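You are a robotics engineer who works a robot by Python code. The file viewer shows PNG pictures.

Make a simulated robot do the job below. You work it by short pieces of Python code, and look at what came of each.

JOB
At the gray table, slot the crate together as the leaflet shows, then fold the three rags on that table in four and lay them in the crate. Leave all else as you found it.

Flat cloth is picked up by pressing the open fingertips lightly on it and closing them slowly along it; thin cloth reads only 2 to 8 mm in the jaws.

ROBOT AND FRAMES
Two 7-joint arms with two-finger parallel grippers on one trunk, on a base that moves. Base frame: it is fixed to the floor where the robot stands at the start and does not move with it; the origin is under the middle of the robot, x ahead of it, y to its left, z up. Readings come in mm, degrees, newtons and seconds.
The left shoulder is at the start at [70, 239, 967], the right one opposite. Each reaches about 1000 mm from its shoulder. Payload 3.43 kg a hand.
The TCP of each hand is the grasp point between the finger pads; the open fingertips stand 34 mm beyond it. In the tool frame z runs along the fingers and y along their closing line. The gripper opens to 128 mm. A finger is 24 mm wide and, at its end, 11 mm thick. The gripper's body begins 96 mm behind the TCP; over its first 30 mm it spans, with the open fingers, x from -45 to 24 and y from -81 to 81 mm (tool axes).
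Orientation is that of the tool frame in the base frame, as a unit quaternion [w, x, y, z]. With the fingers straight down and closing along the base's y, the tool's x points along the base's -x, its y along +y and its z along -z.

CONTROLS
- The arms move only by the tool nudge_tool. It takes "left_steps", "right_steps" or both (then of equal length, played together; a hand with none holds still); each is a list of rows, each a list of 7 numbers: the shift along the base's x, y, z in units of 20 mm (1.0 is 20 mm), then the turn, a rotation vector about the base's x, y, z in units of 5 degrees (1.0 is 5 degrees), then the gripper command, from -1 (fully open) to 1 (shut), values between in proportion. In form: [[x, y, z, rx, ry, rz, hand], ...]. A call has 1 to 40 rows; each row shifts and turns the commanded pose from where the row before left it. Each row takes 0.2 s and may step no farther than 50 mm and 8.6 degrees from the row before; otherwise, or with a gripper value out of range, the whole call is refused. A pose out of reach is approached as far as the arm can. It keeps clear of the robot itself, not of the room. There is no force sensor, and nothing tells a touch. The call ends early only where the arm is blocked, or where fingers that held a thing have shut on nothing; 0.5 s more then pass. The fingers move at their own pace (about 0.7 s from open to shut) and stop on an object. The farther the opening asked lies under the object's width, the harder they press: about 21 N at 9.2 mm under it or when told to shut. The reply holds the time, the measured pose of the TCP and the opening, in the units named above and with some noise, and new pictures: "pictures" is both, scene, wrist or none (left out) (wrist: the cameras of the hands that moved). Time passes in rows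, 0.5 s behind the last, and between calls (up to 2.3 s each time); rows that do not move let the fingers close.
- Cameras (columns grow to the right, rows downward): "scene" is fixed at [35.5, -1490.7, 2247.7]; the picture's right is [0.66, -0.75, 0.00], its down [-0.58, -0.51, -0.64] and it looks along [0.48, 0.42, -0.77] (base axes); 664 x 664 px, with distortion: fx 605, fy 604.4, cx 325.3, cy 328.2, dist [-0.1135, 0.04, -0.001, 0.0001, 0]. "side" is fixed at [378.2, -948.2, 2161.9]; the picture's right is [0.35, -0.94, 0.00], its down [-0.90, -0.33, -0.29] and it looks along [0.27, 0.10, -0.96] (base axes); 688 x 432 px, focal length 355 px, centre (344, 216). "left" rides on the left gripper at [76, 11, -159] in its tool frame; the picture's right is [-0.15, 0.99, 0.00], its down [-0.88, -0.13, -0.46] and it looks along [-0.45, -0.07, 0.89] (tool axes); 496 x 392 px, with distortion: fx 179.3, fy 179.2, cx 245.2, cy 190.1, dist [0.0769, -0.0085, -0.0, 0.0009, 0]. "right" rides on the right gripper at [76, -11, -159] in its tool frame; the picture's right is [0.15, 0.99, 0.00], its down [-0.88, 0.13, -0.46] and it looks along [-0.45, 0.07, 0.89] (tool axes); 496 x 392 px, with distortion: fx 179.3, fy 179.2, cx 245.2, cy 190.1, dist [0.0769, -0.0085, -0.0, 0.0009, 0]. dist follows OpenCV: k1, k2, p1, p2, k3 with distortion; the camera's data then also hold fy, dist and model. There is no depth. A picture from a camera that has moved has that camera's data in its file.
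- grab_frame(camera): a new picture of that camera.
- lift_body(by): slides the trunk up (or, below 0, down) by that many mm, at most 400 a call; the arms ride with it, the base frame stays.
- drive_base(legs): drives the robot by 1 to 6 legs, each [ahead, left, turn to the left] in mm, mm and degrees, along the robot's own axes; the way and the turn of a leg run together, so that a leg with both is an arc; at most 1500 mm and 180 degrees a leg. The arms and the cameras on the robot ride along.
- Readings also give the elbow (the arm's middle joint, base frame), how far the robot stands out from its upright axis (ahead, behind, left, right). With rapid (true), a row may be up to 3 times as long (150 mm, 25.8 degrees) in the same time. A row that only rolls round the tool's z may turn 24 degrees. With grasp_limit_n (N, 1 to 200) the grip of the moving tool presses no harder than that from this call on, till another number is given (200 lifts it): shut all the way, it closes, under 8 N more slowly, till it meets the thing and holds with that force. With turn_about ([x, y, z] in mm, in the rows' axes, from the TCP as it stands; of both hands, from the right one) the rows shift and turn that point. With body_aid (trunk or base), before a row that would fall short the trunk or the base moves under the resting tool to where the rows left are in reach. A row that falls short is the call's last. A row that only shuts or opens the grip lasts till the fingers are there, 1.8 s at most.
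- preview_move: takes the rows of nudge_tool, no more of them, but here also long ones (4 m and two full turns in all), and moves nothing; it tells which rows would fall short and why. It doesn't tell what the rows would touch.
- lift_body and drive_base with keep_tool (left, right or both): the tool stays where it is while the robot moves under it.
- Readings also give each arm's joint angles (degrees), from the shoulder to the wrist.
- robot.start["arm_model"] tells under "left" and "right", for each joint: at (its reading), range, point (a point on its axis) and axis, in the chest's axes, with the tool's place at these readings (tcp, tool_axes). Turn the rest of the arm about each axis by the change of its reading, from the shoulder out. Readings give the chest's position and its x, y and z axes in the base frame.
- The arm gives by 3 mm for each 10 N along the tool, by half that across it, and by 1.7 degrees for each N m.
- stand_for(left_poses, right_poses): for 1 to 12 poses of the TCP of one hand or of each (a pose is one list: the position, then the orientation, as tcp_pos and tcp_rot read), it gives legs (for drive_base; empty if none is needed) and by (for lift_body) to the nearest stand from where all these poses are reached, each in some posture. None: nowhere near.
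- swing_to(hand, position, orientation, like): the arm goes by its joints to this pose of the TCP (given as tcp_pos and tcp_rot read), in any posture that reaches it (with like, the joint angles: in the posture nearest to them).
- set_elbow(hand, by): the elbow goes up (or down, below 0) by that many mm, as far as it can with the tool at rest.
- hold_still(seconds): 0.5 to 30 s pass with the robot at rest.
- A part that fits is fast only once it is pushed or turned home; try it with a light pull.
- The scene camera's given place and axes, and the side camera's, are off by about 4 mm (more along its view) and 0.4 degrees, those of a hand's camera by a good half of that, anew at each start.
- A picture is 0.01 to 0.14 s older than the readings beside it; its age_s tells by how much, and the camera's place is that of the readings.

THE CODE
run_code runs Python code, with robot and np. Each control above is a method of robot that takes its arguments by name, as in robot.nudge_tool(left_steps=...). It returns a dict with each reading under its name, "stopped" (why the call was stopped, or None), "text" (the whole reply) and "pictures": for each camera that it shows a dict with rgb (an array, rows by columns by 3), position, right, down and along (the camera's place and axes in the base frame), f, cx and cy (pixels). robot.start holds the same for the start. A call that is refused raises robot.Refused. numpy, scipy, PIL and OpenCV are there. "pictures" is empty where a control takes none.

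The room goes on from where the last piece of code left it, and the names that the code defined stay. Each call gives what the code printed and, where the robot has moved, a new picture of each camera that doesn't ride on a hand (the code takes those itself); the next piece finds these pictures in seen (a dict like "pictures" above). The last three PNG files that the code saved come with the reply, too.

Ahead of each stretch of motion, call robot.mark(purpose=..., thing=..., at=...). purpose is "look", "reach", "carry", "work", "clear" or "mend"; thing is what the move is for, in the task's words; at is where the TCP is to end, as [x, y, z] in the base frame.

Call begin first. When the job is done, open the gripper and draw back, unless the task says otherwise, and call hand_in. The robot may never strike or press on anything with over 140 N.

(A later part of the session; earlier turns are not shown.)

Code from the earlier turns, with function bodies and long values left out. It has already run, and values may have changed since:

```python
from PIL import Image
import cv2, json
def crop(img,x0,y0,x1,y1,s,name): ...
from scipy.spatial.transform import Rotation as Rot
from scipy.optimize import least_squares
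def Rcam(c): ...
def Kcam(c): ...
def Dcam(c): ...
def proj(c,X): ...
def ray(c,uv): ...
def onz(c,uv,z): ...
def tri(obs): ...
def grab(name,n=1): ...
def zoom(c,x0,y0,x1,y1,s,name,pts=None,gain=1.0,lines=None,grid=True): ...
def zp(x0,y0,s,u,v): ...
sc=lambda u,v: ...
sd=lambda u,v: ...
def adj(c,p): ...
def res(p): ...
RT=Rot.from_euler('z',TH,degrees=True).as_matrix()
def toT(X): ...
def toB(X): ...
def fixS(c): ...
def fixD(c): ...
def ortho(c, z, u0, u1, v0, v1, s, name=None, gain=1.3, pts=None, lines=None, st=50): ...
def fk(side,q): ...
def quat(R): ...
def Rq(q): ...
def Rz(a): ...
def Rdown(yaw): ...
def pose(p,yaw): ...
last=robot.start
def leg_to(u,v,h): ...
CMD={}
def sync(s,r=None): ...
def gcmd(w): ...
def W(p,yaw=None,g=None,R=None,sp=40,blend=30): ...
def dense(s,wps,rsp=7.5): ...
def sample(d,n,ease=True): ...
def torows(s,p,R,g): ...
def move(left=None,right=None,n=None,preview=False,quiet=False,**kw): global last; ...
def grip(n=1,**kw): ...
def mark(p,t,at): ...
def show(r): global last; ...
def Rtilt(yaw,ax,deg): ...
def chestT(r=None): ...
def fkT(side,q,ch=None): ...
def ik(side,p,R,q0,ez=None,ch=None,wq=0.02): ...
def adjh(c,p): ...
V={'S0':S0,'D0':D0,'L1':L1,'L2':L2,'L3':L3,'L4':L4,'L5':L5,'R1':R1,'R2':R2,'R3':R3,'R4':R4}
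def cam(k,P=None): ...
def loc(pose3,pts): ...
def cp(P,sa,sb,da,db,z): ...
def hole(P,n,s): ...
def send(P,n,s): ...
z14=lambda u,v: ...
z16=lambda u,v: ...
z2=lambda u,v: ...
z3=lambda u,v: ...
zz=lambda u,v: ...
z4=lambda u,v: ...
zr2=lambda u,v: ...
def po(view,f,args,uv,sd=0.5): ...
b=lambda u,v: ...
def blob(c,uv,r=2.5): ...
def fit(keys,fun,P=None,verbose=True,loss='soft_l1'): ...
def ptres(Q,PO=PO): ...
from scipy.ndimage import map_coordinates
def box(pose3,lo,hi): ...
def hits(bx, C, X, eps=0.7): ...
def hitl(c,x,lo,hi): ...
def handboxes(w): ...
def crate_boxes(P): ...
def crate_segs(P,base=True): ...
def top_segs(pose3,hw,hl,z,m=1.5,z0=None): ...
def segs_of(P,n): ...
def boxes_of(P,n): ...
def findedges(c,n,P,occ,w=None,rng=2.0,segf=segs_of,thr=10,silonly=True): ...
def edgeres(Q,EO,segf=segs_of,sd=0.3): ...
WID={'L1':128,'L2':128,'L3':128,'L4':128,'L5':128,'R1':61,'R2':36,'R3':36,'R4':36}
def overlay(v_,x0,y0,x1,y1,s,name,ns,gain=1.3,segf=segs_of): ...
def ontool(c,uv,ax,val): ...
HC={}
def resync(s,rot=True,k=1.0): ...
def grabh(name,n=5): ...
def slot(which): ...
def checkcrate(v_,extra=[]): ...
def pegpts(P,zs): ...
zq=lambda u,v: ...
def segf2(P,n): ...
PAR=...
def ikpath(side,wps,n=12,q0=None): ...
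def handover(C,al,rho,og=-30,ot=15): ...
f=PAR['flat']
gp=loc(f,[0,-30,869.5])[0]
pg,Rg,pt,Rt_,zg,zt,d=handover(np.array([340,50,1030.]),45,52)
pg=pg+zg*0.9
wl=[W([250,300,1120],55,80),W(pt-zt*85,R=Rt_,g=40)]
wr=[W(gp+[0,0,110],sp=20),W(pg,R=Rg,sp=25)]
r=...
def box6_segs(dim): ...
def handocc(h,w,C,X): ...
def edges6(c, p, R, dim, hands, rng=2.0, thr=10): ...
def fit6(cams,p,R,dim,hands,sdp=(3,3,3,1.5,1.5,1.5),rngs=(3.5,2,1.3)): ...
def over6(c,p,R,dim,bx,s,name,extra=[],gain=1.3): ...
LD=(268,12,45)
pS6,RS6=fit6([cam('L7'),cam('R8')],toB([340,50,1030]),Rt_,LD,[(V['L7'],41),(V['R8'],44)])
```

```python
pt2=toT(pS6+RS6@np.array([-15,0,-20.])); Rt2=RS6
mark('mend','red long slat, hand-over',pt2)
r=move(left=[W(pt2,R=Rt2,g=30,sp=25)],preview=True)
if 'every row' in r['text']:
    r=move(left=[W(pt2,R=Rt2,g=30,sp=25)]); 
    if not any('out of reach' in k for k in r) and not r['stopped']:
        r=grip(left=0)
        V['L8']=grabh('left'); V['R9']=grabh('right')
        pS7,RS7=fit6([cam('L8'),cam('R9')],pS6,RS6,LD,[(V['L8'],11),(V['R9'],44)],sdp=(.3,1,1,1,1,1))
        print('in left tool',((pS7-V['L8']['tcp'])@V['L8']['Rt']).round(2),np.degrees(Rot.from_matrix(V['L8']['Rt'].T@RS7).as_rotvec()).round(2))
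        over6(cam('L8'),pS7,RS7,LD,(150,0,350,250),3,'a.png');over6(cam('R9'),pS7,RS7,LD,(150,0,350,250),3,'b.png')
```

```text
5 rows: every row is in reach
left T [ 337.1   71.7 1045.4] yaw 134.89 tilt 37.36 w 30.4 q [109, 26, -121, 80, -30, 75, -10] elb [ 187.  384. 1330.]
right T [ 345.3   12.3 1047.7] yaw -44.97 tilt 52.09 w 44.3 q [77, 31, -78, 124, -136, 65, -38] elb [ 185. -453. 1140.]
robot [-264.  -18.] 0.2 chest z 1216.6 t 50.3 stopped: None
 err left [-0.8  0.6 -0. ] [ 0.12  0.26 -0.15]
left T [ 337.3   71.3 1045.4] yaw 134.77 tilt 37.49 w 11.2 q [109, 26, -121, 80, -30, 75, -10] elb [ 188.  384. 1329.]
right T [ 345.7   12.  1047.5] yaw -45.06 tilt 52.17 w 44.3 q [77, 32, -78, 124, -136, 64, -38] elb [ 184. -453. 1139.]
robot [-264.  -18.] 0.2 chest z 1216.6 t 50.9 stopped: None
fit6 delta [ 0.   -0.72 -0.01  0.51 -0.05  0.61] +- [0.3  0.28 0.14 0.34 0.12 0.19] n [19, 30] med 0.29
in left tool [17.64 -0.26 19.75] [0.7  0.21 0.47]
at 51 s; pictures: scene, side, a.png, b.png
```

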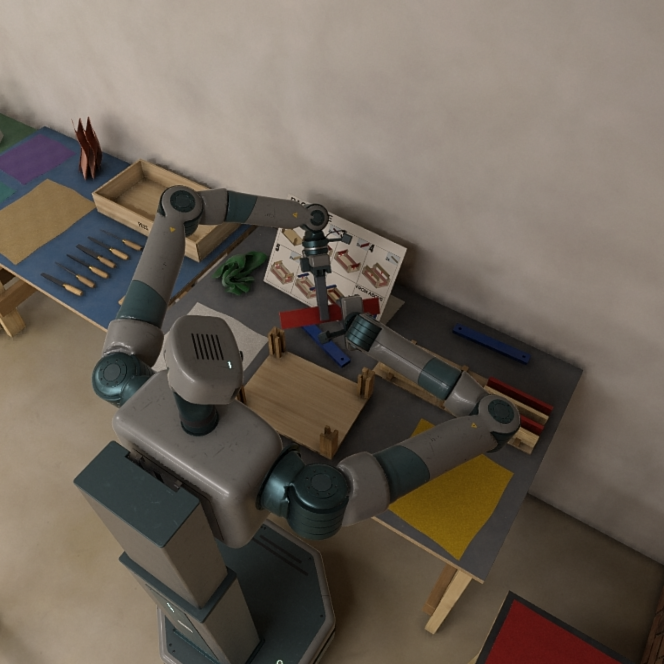

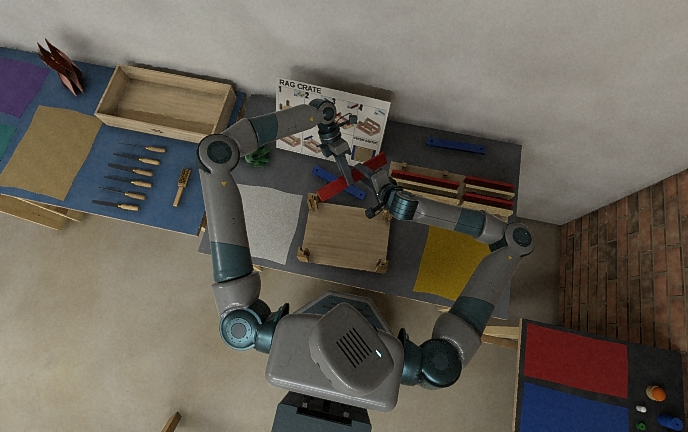

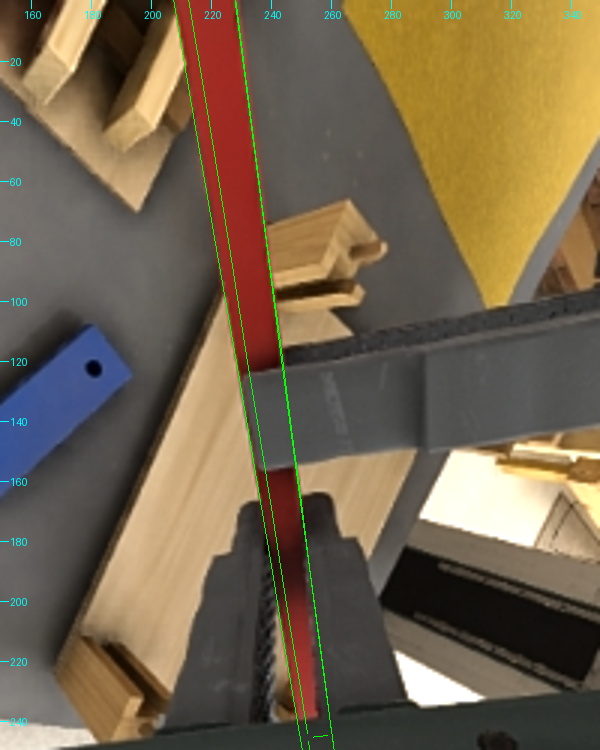

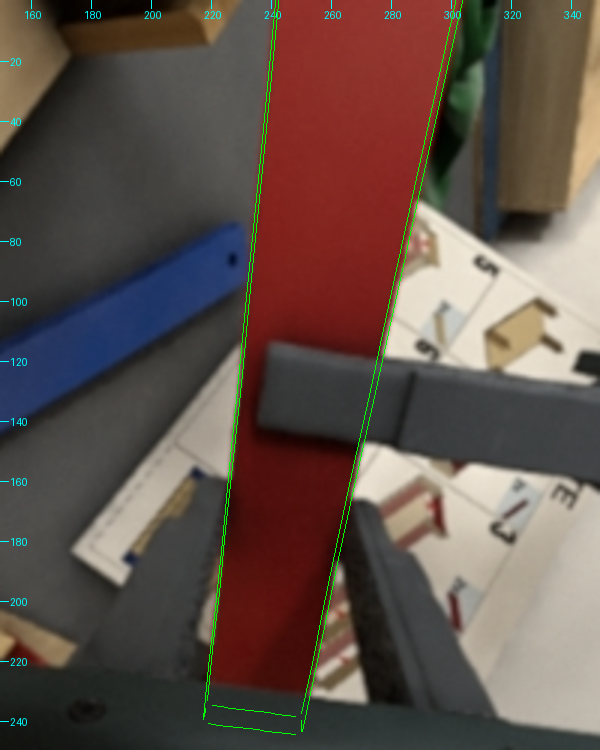

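```python
print(toT(V['L8']['tcp']),toT(last['left_tcp_pos']))
inh=np.array([16.8,0,19.8])
def tcp_for(center,yaw,inh): return np.array(center,float)-RT.T@Rdown(yaw)@inh
s=slot('back'); ca=PAR['crate'][2]
mark('clear','red long slat',pg-zg*70)
r=grip(right=70)
r=move(right=[W(pg-zg*70,sp=30)],quiet=True)
u,v,a=PAR['Lg3']
tl=tcp_for([*s,990],90+ca,inh)
mark('carry','red long slat',tl)
wr=[W([340,-200,1070],R=Rtilt(290,[-0.34,0.94,0],-20),g=40,blend=60),W([u,v-20,1000],270,26)]
wl=[W(CMD['left']['p']+[0,5,0],sp=4),W(tl+[0,0,45],90+ca,sp=20,blend=15),W(tl,sp=20)]
r=move(left=wl,right=wr,preview=True)
```

```text
[ 336.32878889   73.09365076 1044.95054493] [ 337.32062038   71.31745277 1045.4       ]
left T [ 337.6   71.3 1045. ] yaw 134.89 tilt 37.36 w 11.2 q [109, 26, -121, 80, -30, 75, -10] elb [ 188.  384. 1329.]
right T [ 345.3   12.7 1047.7] yaw -44.84 tilt 52.14 w 70.4 q [77, 31, -78, 124, -136, 65, -38] elb [ 185. -452. 1140.]
robot [-264.  -18.] 0.2 chest z 1216.6 t 51.5 stopped: None
 err right [ 0.6 -0.2 -0.6] [-0.05 -0.09  0.04]
13 rows: every row is in reach
at 53 s; pictures: scene, side
```

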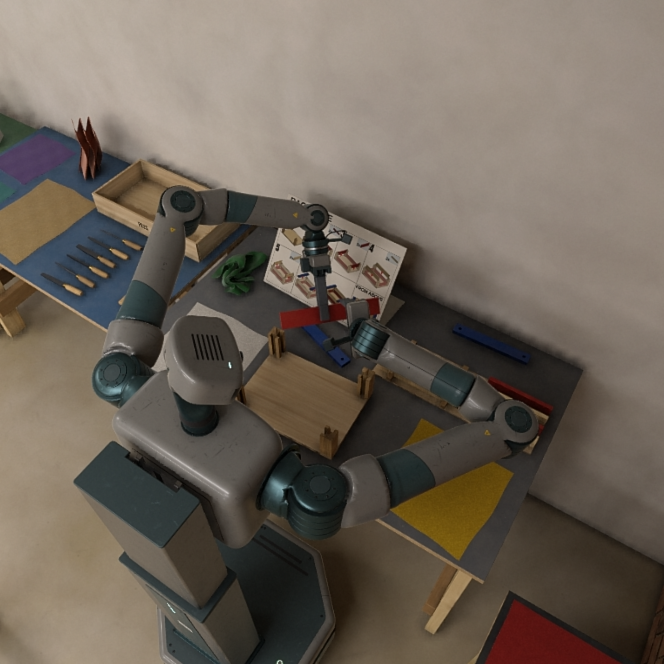

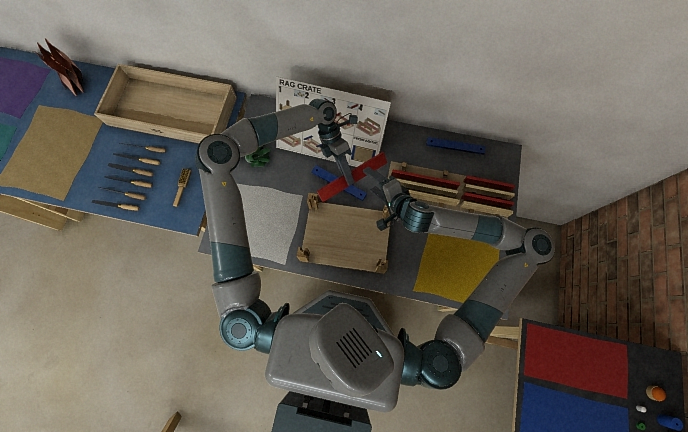

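```python
for sd_ in('left','right'):
    c=robot.grab_frame(camera=sd_)['pictures'][sd_]; Rr=Rq(last[sd_+'_tcp_rot'])
    print(sd_,((c['position']-np.array(last[sd_+'_tcp_pos']))@Rr).round(2),HC[sd_][1].round(2))
r=move(left=wl,right=wr)
V['L9']=grabh('left'); WID['L9']=11; V['S2']=grab('scene',4); V['D2']=grab('side',4); V['R10']=grabh('right'); WID['R10']=26
for sd_ in('left','right'):
    c=robot.grab_frame(camera=sd_)['pictures'][sd_]; Rr=Rq(last[sd_+'_tcp_rot'])
    print(sd_,((c['position']-np.array(last[sd_+'_tcp_pos']))@Rr).round(2))
h=V['L9']; p0=h['tcp']+h['Rt']@inh
pS8,RS8=fit6([cam('L9'),cam('S2'),cam('D2')],p0,h['Rt'],LD,[(h,11)],sdp=(2,1,1,1,1,1),rngs=(2,1.3))
print('slat',toT(pS8).round(2),(RT.T@RS8).round(4))
Q=checkcrate('L9',[box([*s,ca],(-7,-135,966),(7,135,1014))])
over6(cam('L9'),pS8,RS8,LD,(130,0,380,250),4,'a.png'); over6(cam('S2'),pS8,RS8,LD,(250,290,400,420),7,'b.png')
```

```text
left [  75.23   11.4  -159.06] [  77.37   12.02 -159.1 ]
right [  75.82  -11.57 -160.  ] [  75.53  -11.02 -159.95]
left T [ 277.9   58.8 1009.9] yaw 93.57 tilt 0.23 w 11.2 q [122, 18, -128, 111, -66, 57, -12] elb [ 168.  331. 1421.]
right T [ 466.5 -242.   999.3] yaw -90.01 tilt 0.16 w 27.3 q [88, 31, -83, 74, -93, 95, -46] elb [ 195. -448. 1209.]
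robot [-264.  -18.] 0.2 chest z 1215.5 t 56.6 stopped: None
 err left [-1.3 -0.3  0.1] [-0.16  0.17  0.  ]
 err right [ 0.4 -0.4 -0.7] [-0.01 -0.16 -0.01]
left [  75.95   11.94 -159.07]
right [  75.68  -11.08 -159.85]
fit6 delta [ 2.19 -0.37  2.78  0.68  0.29  0.14] +- [0.37 0.18 0.52 0.27 0.35 0.15] n [27, 50, 44] med 0.29
slat [279.25  41.29 987.36] [[ 0.0601 -0.9982  0.0086]
 [-0.9982 -0.0602 -0.0064]
 [ 0.0069 -0.0082 -0.9999]]
crate [178.25  37.25   3.71] +- [0.16 0.23 0.05]
cost 2.5 n 60
at 57 s; pictures: scene, side, a.png, b.png
```

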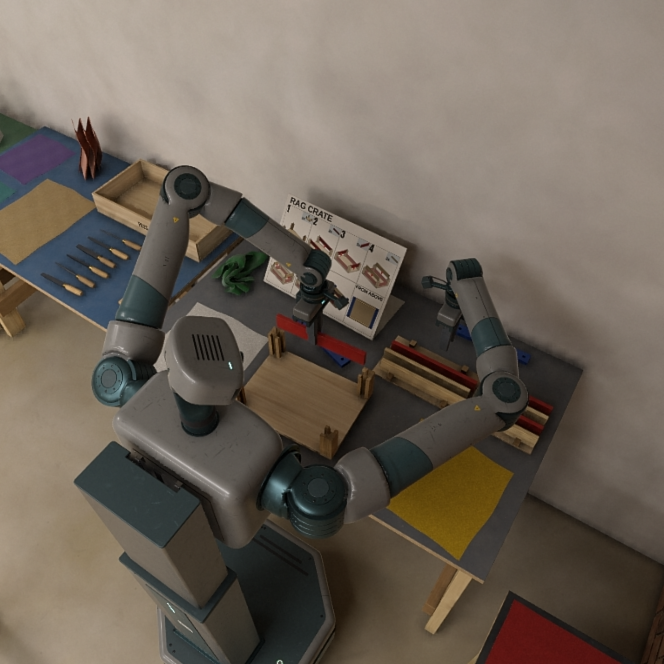

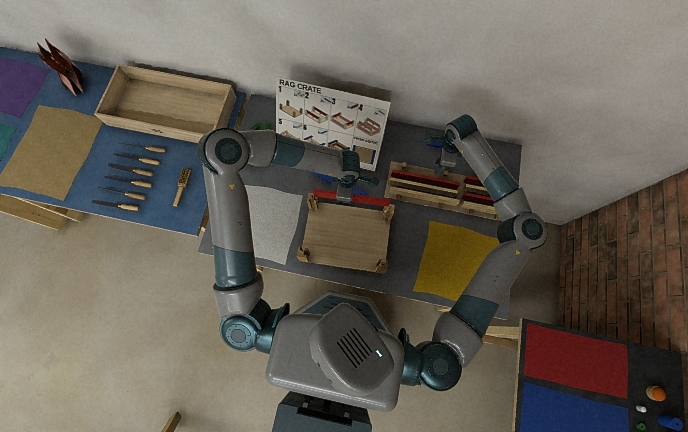

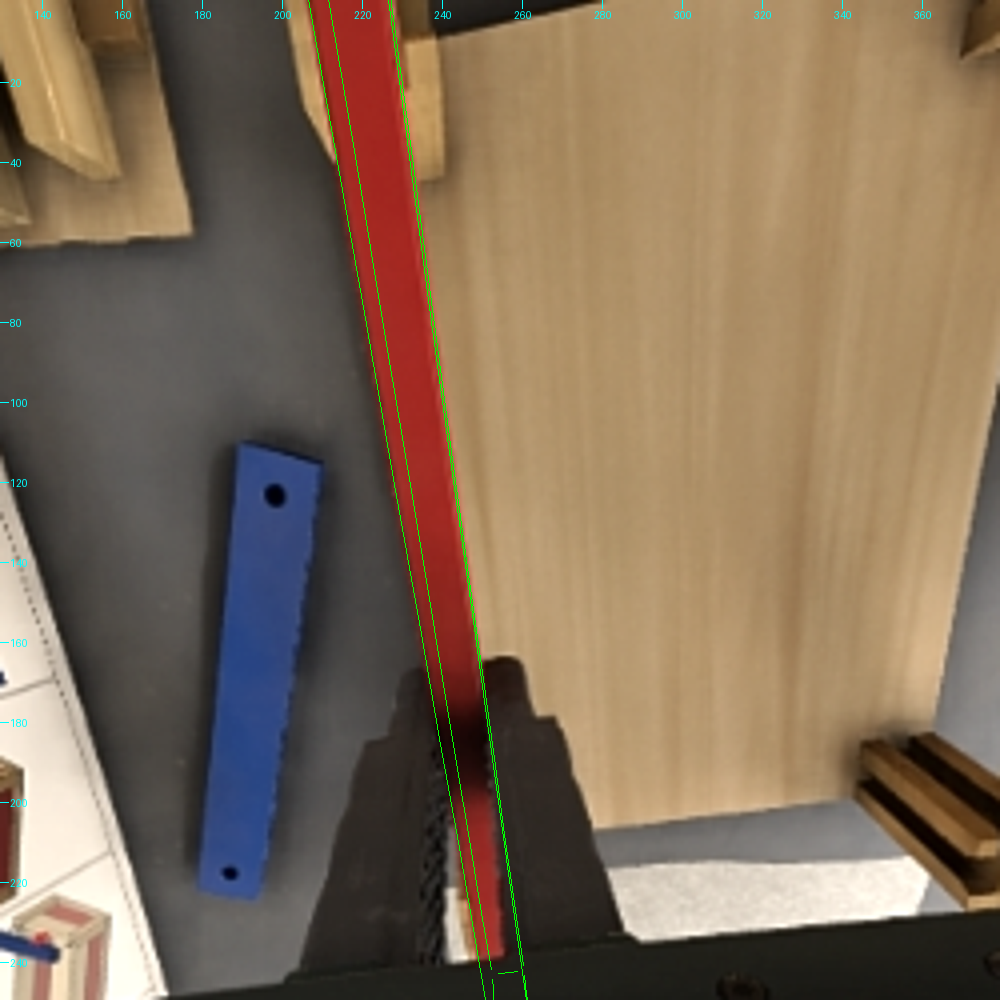

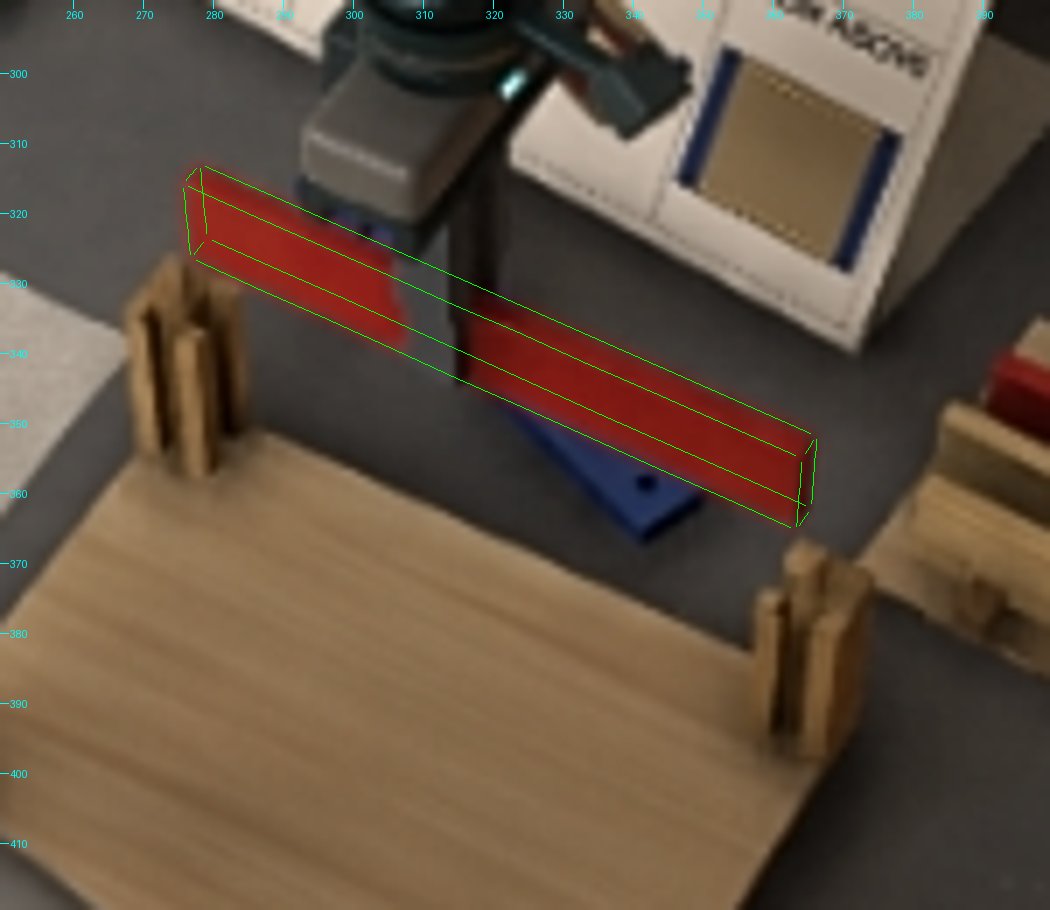

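```python
p=CMD['left']['p']+np.array([1.7,0.7,0]); yaw=90+ca+0.15
mark('work','red long slat into the back slots',[p[0],p[1],876])
r=move(left=[W([p[0],p[1],988],yaw,sp=20,blend=0),W([p[0],p[1],948],sp=12)])
def pic(s,key,w):
    V[key]=grabh(s); WID[key]=w; return cam(key)
pic('left','L10',11); V['S3']=grab('scene',3); V['D3']=grab('side',3)
h=V['L10']; p0=h['tcp']+h['Rt']@((pS8-V['L9']['tcp'])@V['L9']['Rt'])
pS9,RS9=fit6([cam('L10'),cam('S3')],p0,h['Rt']@V['L9']['Rt'].T@RS8,LD,[(h,11)],sdp=(1,1,1,1,1,1),rngs=(2,1.3))
over6(cam('S3'),pS9,RS9,LD,(250,290,400,420),7,'b.png')
```

```text
left T [280.1  59.8 948.2] yaw 93.57 tilt 0.36 w 11.2 q [113, 19, -126, 110, -77, 58, -6] elb [ 193.  339. 1361.]
right T [ 466.2 -241.  1000. ] yaw -90.01 tilt 0.16 w 27.3 q [88, 31, -83, 74, -93, 95, -46] elb [ 195. -448. 1210.]
robot [-264.  -18.] 0.2 chest z 1216.6 t 58.3 stopped: None
 err left [-0.9  0.   0.2] [-0.15  0.33 -0.15]
fit6 delta [-2.33 -0.15  0.02  0.13  0.51  0.07] +- [0.46 0.2  0.55 0.27 0.41 0.15] n [28, 48] med 0.19
at 58 s; pictures: scene, side, b.png
```

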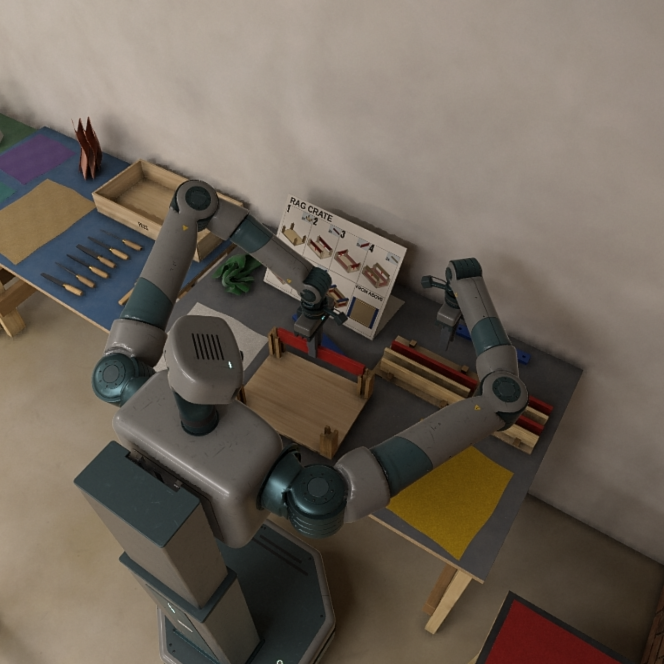

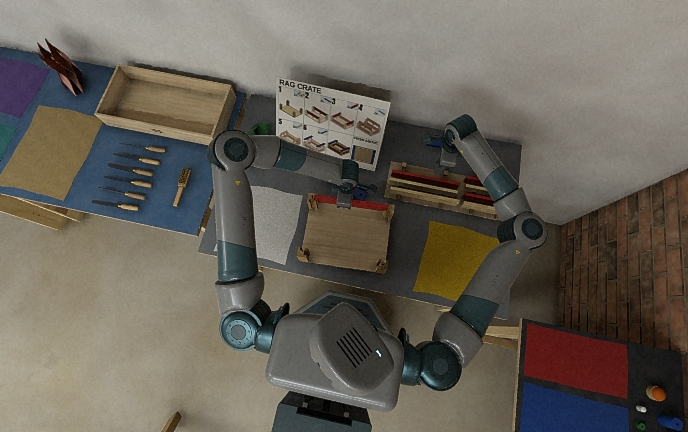

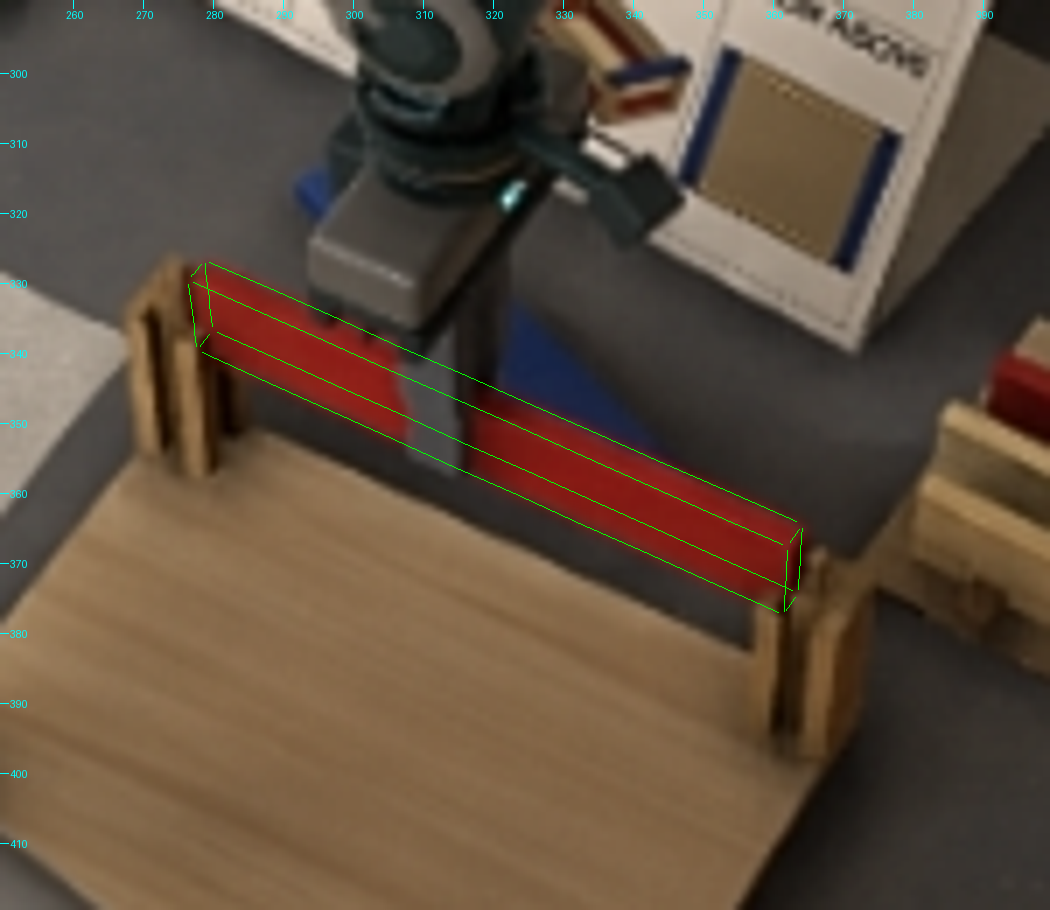

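```python
r=move(left=[W([p[0],p[1],885],sp=22,blend=0),W([p[0],p[1],873.5],sp=7)])
pic('left','L11',11); V['S4']=grab('scene',3)
h=V['L11']; p0=h['tcp']+h['Rt']@((pS9-V['L10']['tcp'])@V['L10']['Rt'])
pS10,RS10=fit6([cam('L11'),cam('S4')],p0,h['Rt']@V['L10']['Rt'].T@RS9,LD,[(h,11)],sdp=(1,1,3,1,1,1),rngs=(2,1.3)); print(toT(pS10))
over6(cam('S4'),pS10,RS10,LD,(250,290,400,420),7,'b.png'); zoom(cam('L11'),130,0,380,250,3,'a.png',gain=1.3)
```

```text
left T [279.9  59.7 877. ] yaw 93.57 tilt 0.11 w 11.2 q [104, 19, -126, 108, -86, 56, -3] elb [ 212.  336. 1300.]
right T [ 465.4 -241.6 1000.4] yaw -90.01 tilt 0.16 w 27.3 q [88, 31, -83, 74, -93, 95, -46] elb [ 195. -448. 1210.]
robot [-264.  -18.] 0.2 chest z 1216.5 t 59.8 stopped: None
 err left [-1.1 -0.1  3.5] [ 0.08  0.08 -0.15]
fit6 delta [-0.1   0.33 -0.9  -0.11 -0.25 -0.04] +- [0.7  0.21 0.71 0.26 0.49 0.15] n [28, 44] med 0.2
[281.0372736   44.60508418 855.25095941]
at 60 s; pictures: scene, side, b.png, a.png
```

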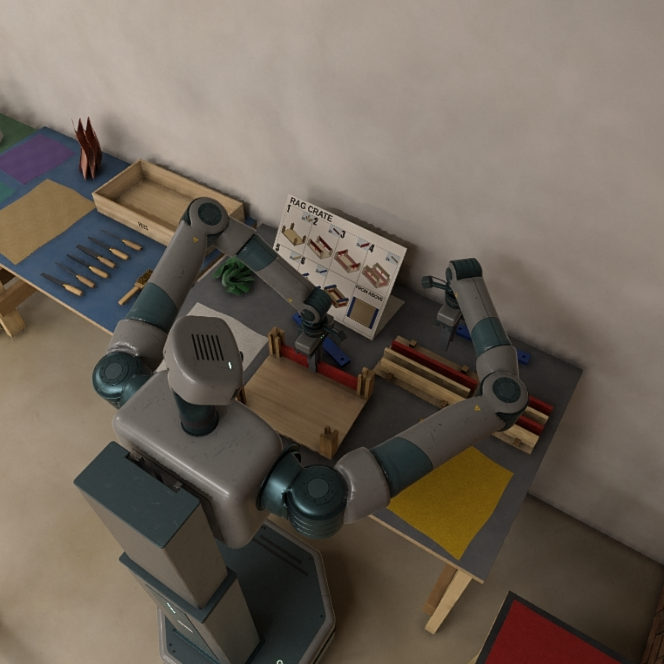

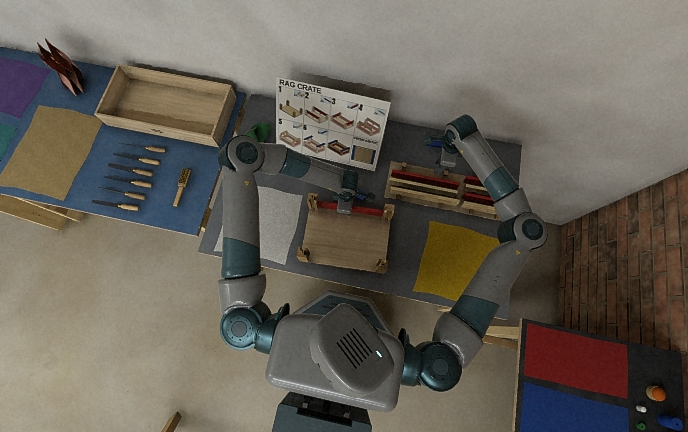

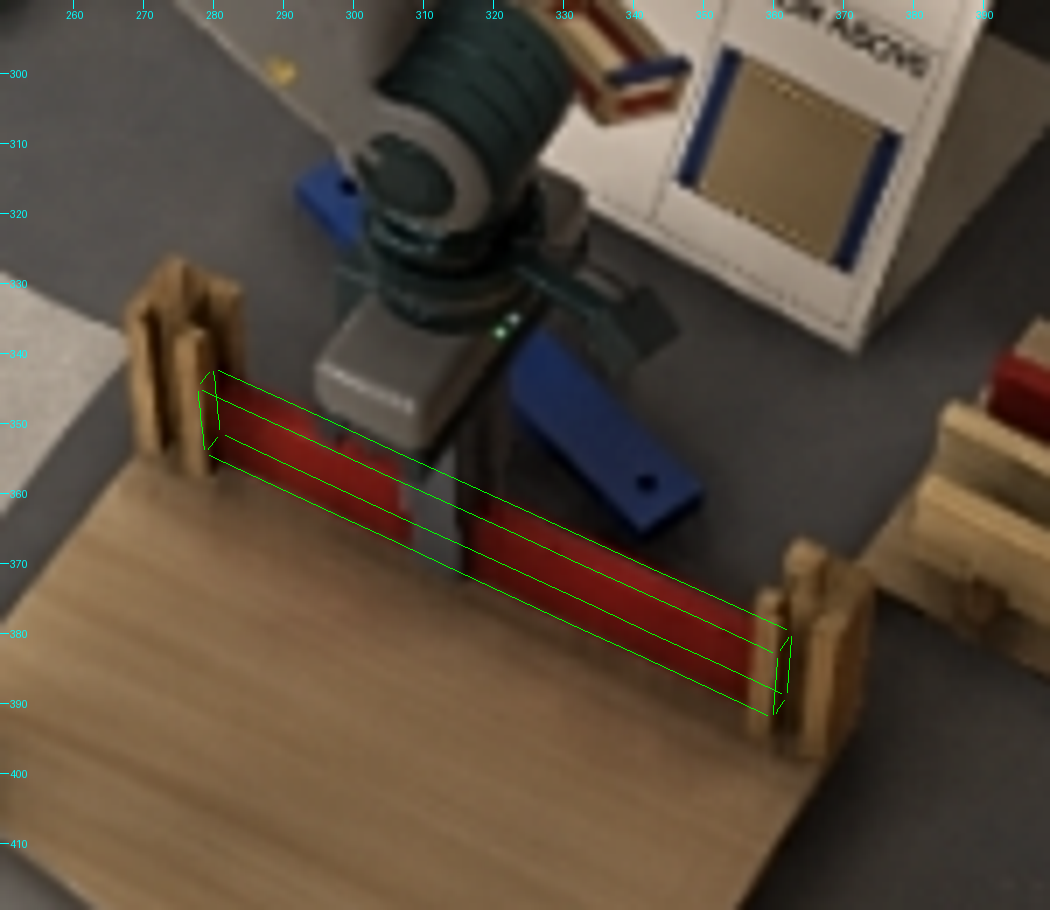

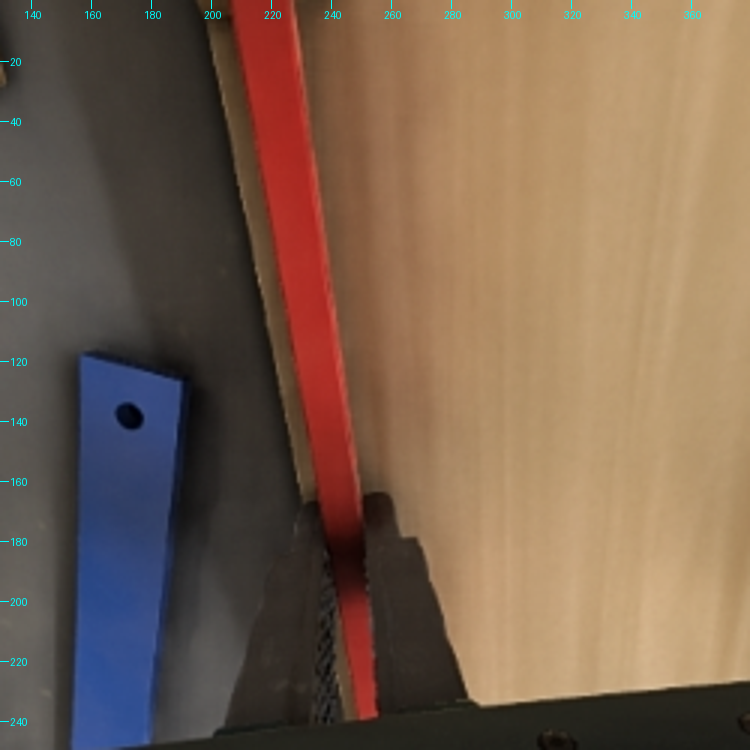

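```python
mark('work','red long slat, light pull',[p[0],p[1],882])
r=move(left=[W([p[0],p[1],882],sp=5)])
pic('left','L12',11); V['S5']=grab('scene',4)
A=V['L11']['rgb'];B=V['L12']['rgb']
def flow(A,B,bx):
    x0,y0,x1,y1=bx; a=cv2.cvtColor(A,cv2.COLOR_RGB2GRAY).astype(np.float32); b=cv2.cvtColor(B,cv2.COLOR_RGB2GRAY).astype(np.float32)
    w=np.eye(2,3,dtype=np.float32)
    try:
        cc,w=cv2.findTransformECC(a[y0:y1,x0:x1].copy(),b[y0:y1,x0:x1].copy(),w,cv2.MOTION_TRANSLATION,(3,100,1e-5),None,1); return w[:,2].round(2),round(cc,3)
    except Exception as e: return None
for nm,bx in {'bar':(150,110,200,160),'slat':(205,20,240,80),'FR':(380,0,496,100),'FL':(380,150,496,230)}.items(): print(nm,flow(A,B,bx))
for nm,bx in {'BRpost':(355,362,378,402),'BLpost':(264,322,280,360),'slat':(325,360,355,395),'baseedge':(355,395,372,420),'FRpost':(315,420,342,462)}.items(): print(nm,flow(V['S4']['rgb'],V['S5']['rgb'],bx))
Image.fromarray(np.vstack([A[:250],B[:250]])).resize((992,1000)).save('a.png')
```

```text
left T [279.6  59.6 882. ] yaw 93.73 tilt 0.16 w 11.2 q [105, 19, -126, 109, -85, 57, -3] elb [ 210.  337. 1303.]
right T [ 465.8 -241.3 1000.1] yaw -90.01 tilt 0.16 w 27.3 q [88, 31, -83, 74, -93, 95, -46] elb [ 195. -448. 1210.]
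robot [-264.  -18.] 0.2 chest z 1216.2 t 60.6 stopped: None
 err left [-1.4 -0.1  0. ] [0.01 0.16 0.01]
bar (array([ 1.15, -0.72], dtype=float32), 0.98)
slat (array([-0.07, -2.19], dtype=float32), 0.965)
FR (array([-5.09, -6.57], dtype=float32), 0.978)
FL (array([-5.9 , -1.31], dtype=float32), 0.982)
BRpost (array([0.01, 0.  ], dtype=float32), 0.995)
BLpost (array([0.  , 0.02], dtype=float32), 0.996)
slat (array([ 0.39, -0.44], dtype=float32), 0.966)
baseedge (array([ 0.06, -0.06], dtype=float32), 0.999)
FRpost (array([ 0.02, -0.09], dtype=float32), 0.996)
at 61 s; pictures: scene, side, a.png
```

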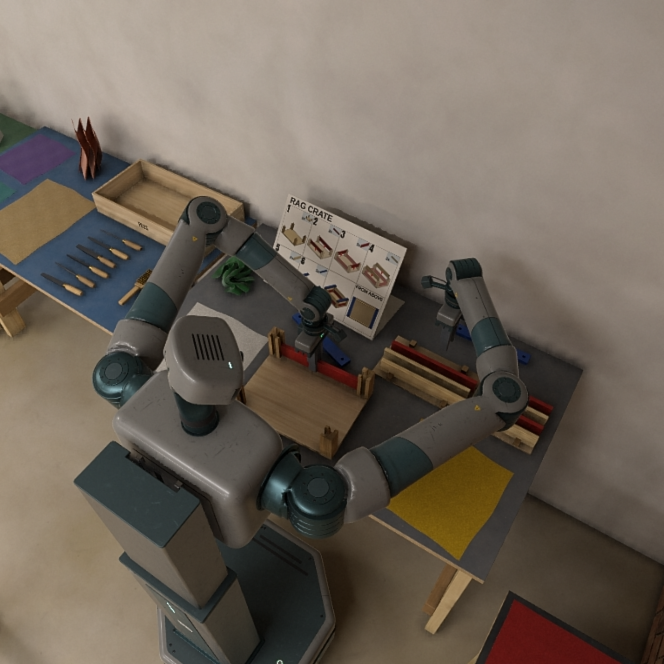

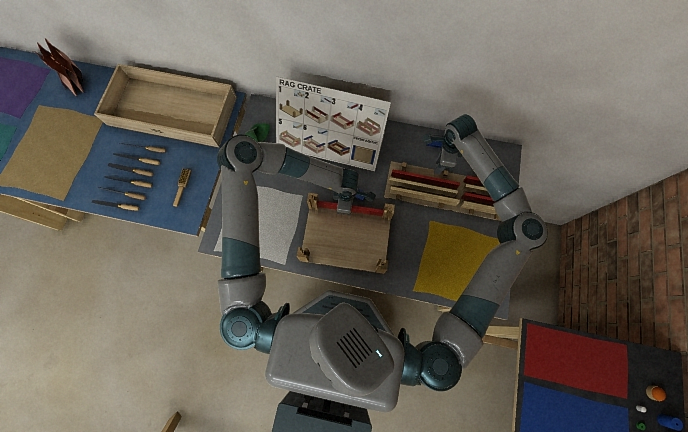

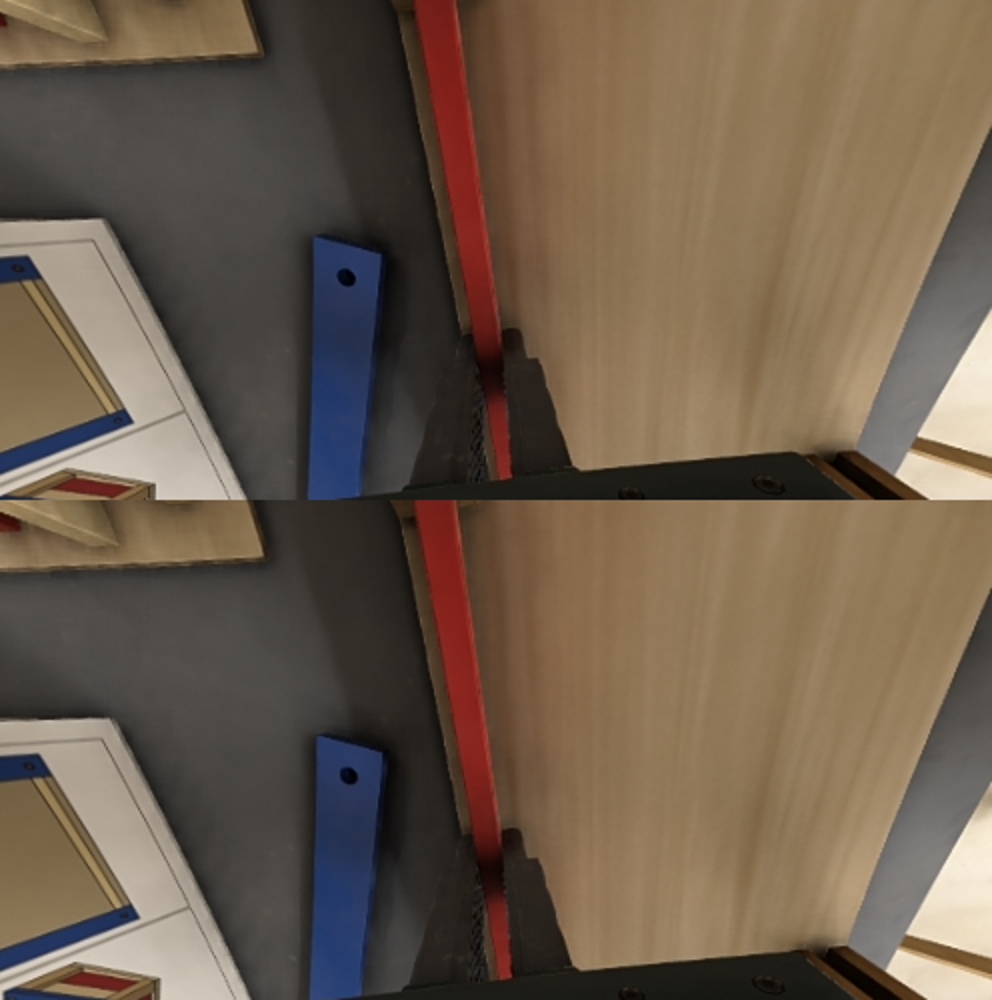

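```python
mark('work','red long slat, press home',[p[0],p[1],877])
r=move(left=[W([p[0],p[1],867],sp=6)])
V['S4']=grab('scene',4)
r=move(left=[W([p[0],p[1],882],sp=8)])
pic('left','L13',11); V['S5']=grab('scene',4)
for nm,bx in {'BRpost':(355,362,378,402),'BLpost':(264,322,280,360),'slat':(325,360,355,395),'baseedge':(355,395,372,420),'FRpost':(315,420,342,462)}.items(): print(nm,flow(V['S4']['rgb'],V['S5']['rgb'],bx))
Image.fromarray(np.vstack([V['L12']['rgb'][:250],V['L13']['rgb'][:250]])).resize((992,1000)).save('a.png')
```

```text
left T [279.9  59.3 874. ] yaw 93.57 tilt 0.23 w 11.8 q [104, 19, -126, 108, -86, 56, -3] elb [ 212.  337. 1296.]
right T [ 465.6 -241.5  999.9] yaw -90.01 tilt 0.16 w 27.3 q [88, 31, -83, 74, -93, 95, -46] elb [ 195. -448. 1209.]
robot [-264.  -18.] 0.2 chest z 1216.5 t 61.7 stopped: None
 err left [-1.  -0.5  7. ] [-0.16  0.17 -0.15]
left T [279.8  59.3 882.4] yaw 93.57 tilt 0.23 w 11.2 q [104, 19, -125, 109, -86, 57, -3] elb [ 210.  338. 1302.]
right T [ 465.8 -241.5 1000.4] yaw -90.01 tilt 0.16 w 27.3 q [88, 31, -83, 74, -93, 95, -46] elb [ 195. -448. 1210.]
robot [-264.  -18.] 0.2 chest z 1216.2 t 62.6 stopped: None
 err left [-1.1 -0.5  0.4] [-0.16  0.17 -0.15]
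BRpost (array([ 0.02, -0.04], dtype=float32), 0.992)
BLpost (array([-0.02, -0.01], dtype=float32), 0.995)
slat (array([ 0.84, -0.81], dtype=float32), 0.971)
baseedge (array([ 0.04, -0.05], dtype=float32), 0.998)
FRpost (array([ 0.01, -0.03], dtype=float32), 0.996)
at 63 s; pictures: scene, side, a.png
```

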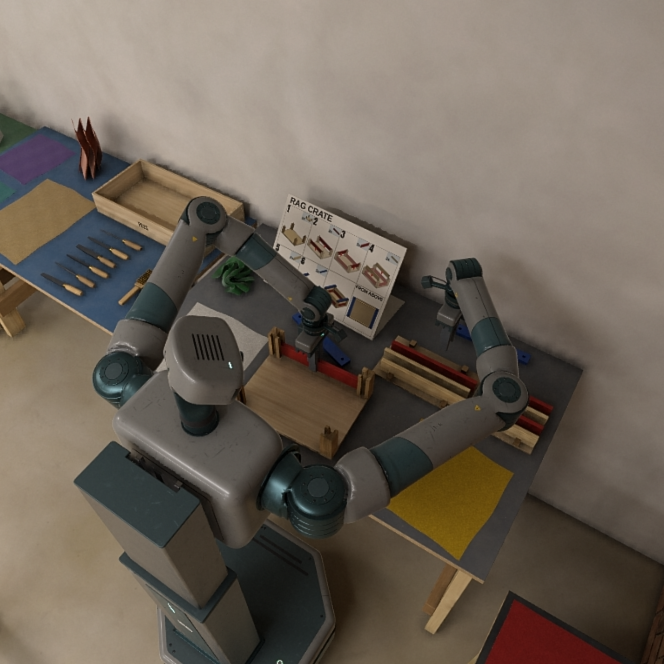

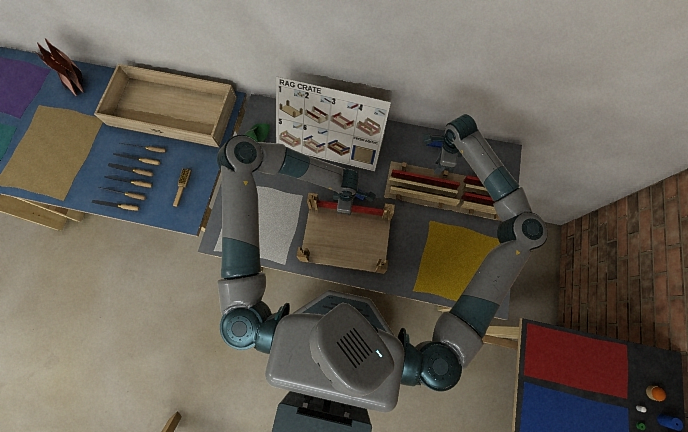

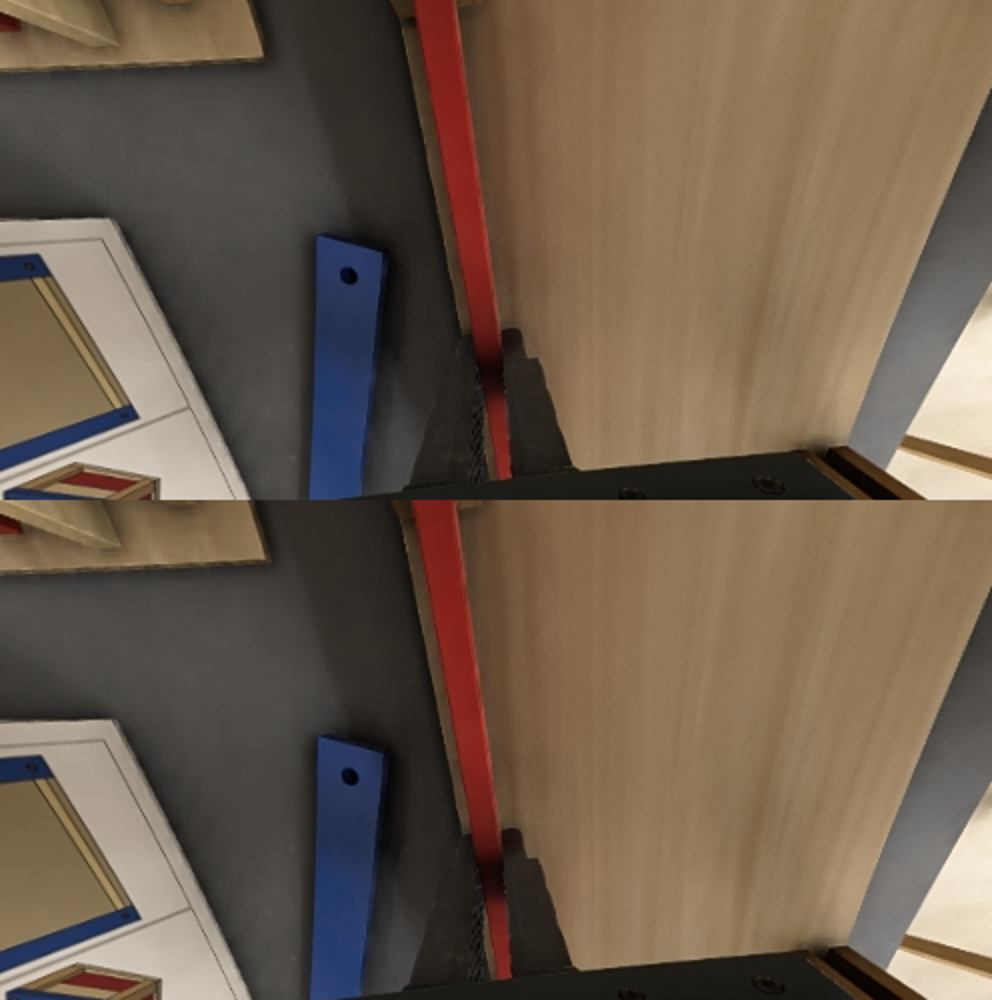

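```python
r=move(left=[W([p[0],p[1],873.5],sp=8)],quiet=True)
mark('clear','red long slat',[190,400,1050])
r=grip(left=34)
Rpark=Rtilt(90,[1,0,0],-48)
u,v,a=PAR['Lg3']
wl=[W([p[0],p[1],1010],sp=35,blend=40),W([185,400,1060],R=Rpark,g=60)]
mark('reach','second red long slat',[u,v,868])
wr=[W([u,v,925],270+a,25,sp=15,blend=10),W([u,v,868],sp=15)]
r=move(left=wl,right=wr)
r=grip(right=0)
pic('left','L14',60); pic('right','R11',11)
zoom(cam('L14'),0,0,496,260,2,'a.png',gain=1.2); zoom(cam('R11'),130,0,380,250,3,'b.png',gain=1.3)
```

```text
err left [-0.6 -0.1  0.9] [ 0.01  0.16 -0.15]
left T [280.1  59.5 873.7] yaw 93.57 tilt 0.16 w 34.1 q [104, 19, -126, 108, -87, 57, -2] elb [ 212.  336. 1296.]
right T [ 466.1 -241.6  999.9] yaw -90.01 tilt 0.16 w 27.3 q [88, 31, -83, 74, -93, 95, -46] elb [ 195. -448. 1210.]
robot [-264.  -18.] 0.2 chest z 1216.3 t 64.3 stopped: None
left T [ 184.6  400.4 1060.6] yaw 90.02 tilt 48.04 w 60.1 q [110, 88, -110, 106, -43, 77, -78] elb [-149.  647. 1221.]
right T [ 466.1 -221.6  867.8] yaw -89.92 tilt 0.16 w 24.5 q [79, 28, -86, 71, -99, 85, -47] elb [ 197. -429. 1140.]
robot [-264.  -18.] 0.2 chest z 1215.2 t 68.3 stopped: None
 err left [-0.4  0.4  0.6] [-0.04  0.07 -0.06]
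 err right [ 0.   0.  -0.2] [-0.16  0.01  0.17]
left T [ 184.6  400.3 1060.6] yaw 90.02 tilt 48.04 w 60.1 q [110, 88, -110, 107, -43, 77, -78] elb [-149.  647. 1221.]
right T [ 466.2 -221.7  867.7] yaw -90.01 tilt 0.11 w 11.2 q [79, 28, -86, 71, -99, 85, -47] elb [ 197. -428. 1140.]
robot [-264.  -18.] 0.2 chest z 1215.2 t 68.9 stopped: None
at 69 s; pictures: scene, side, a.png, b.png
```

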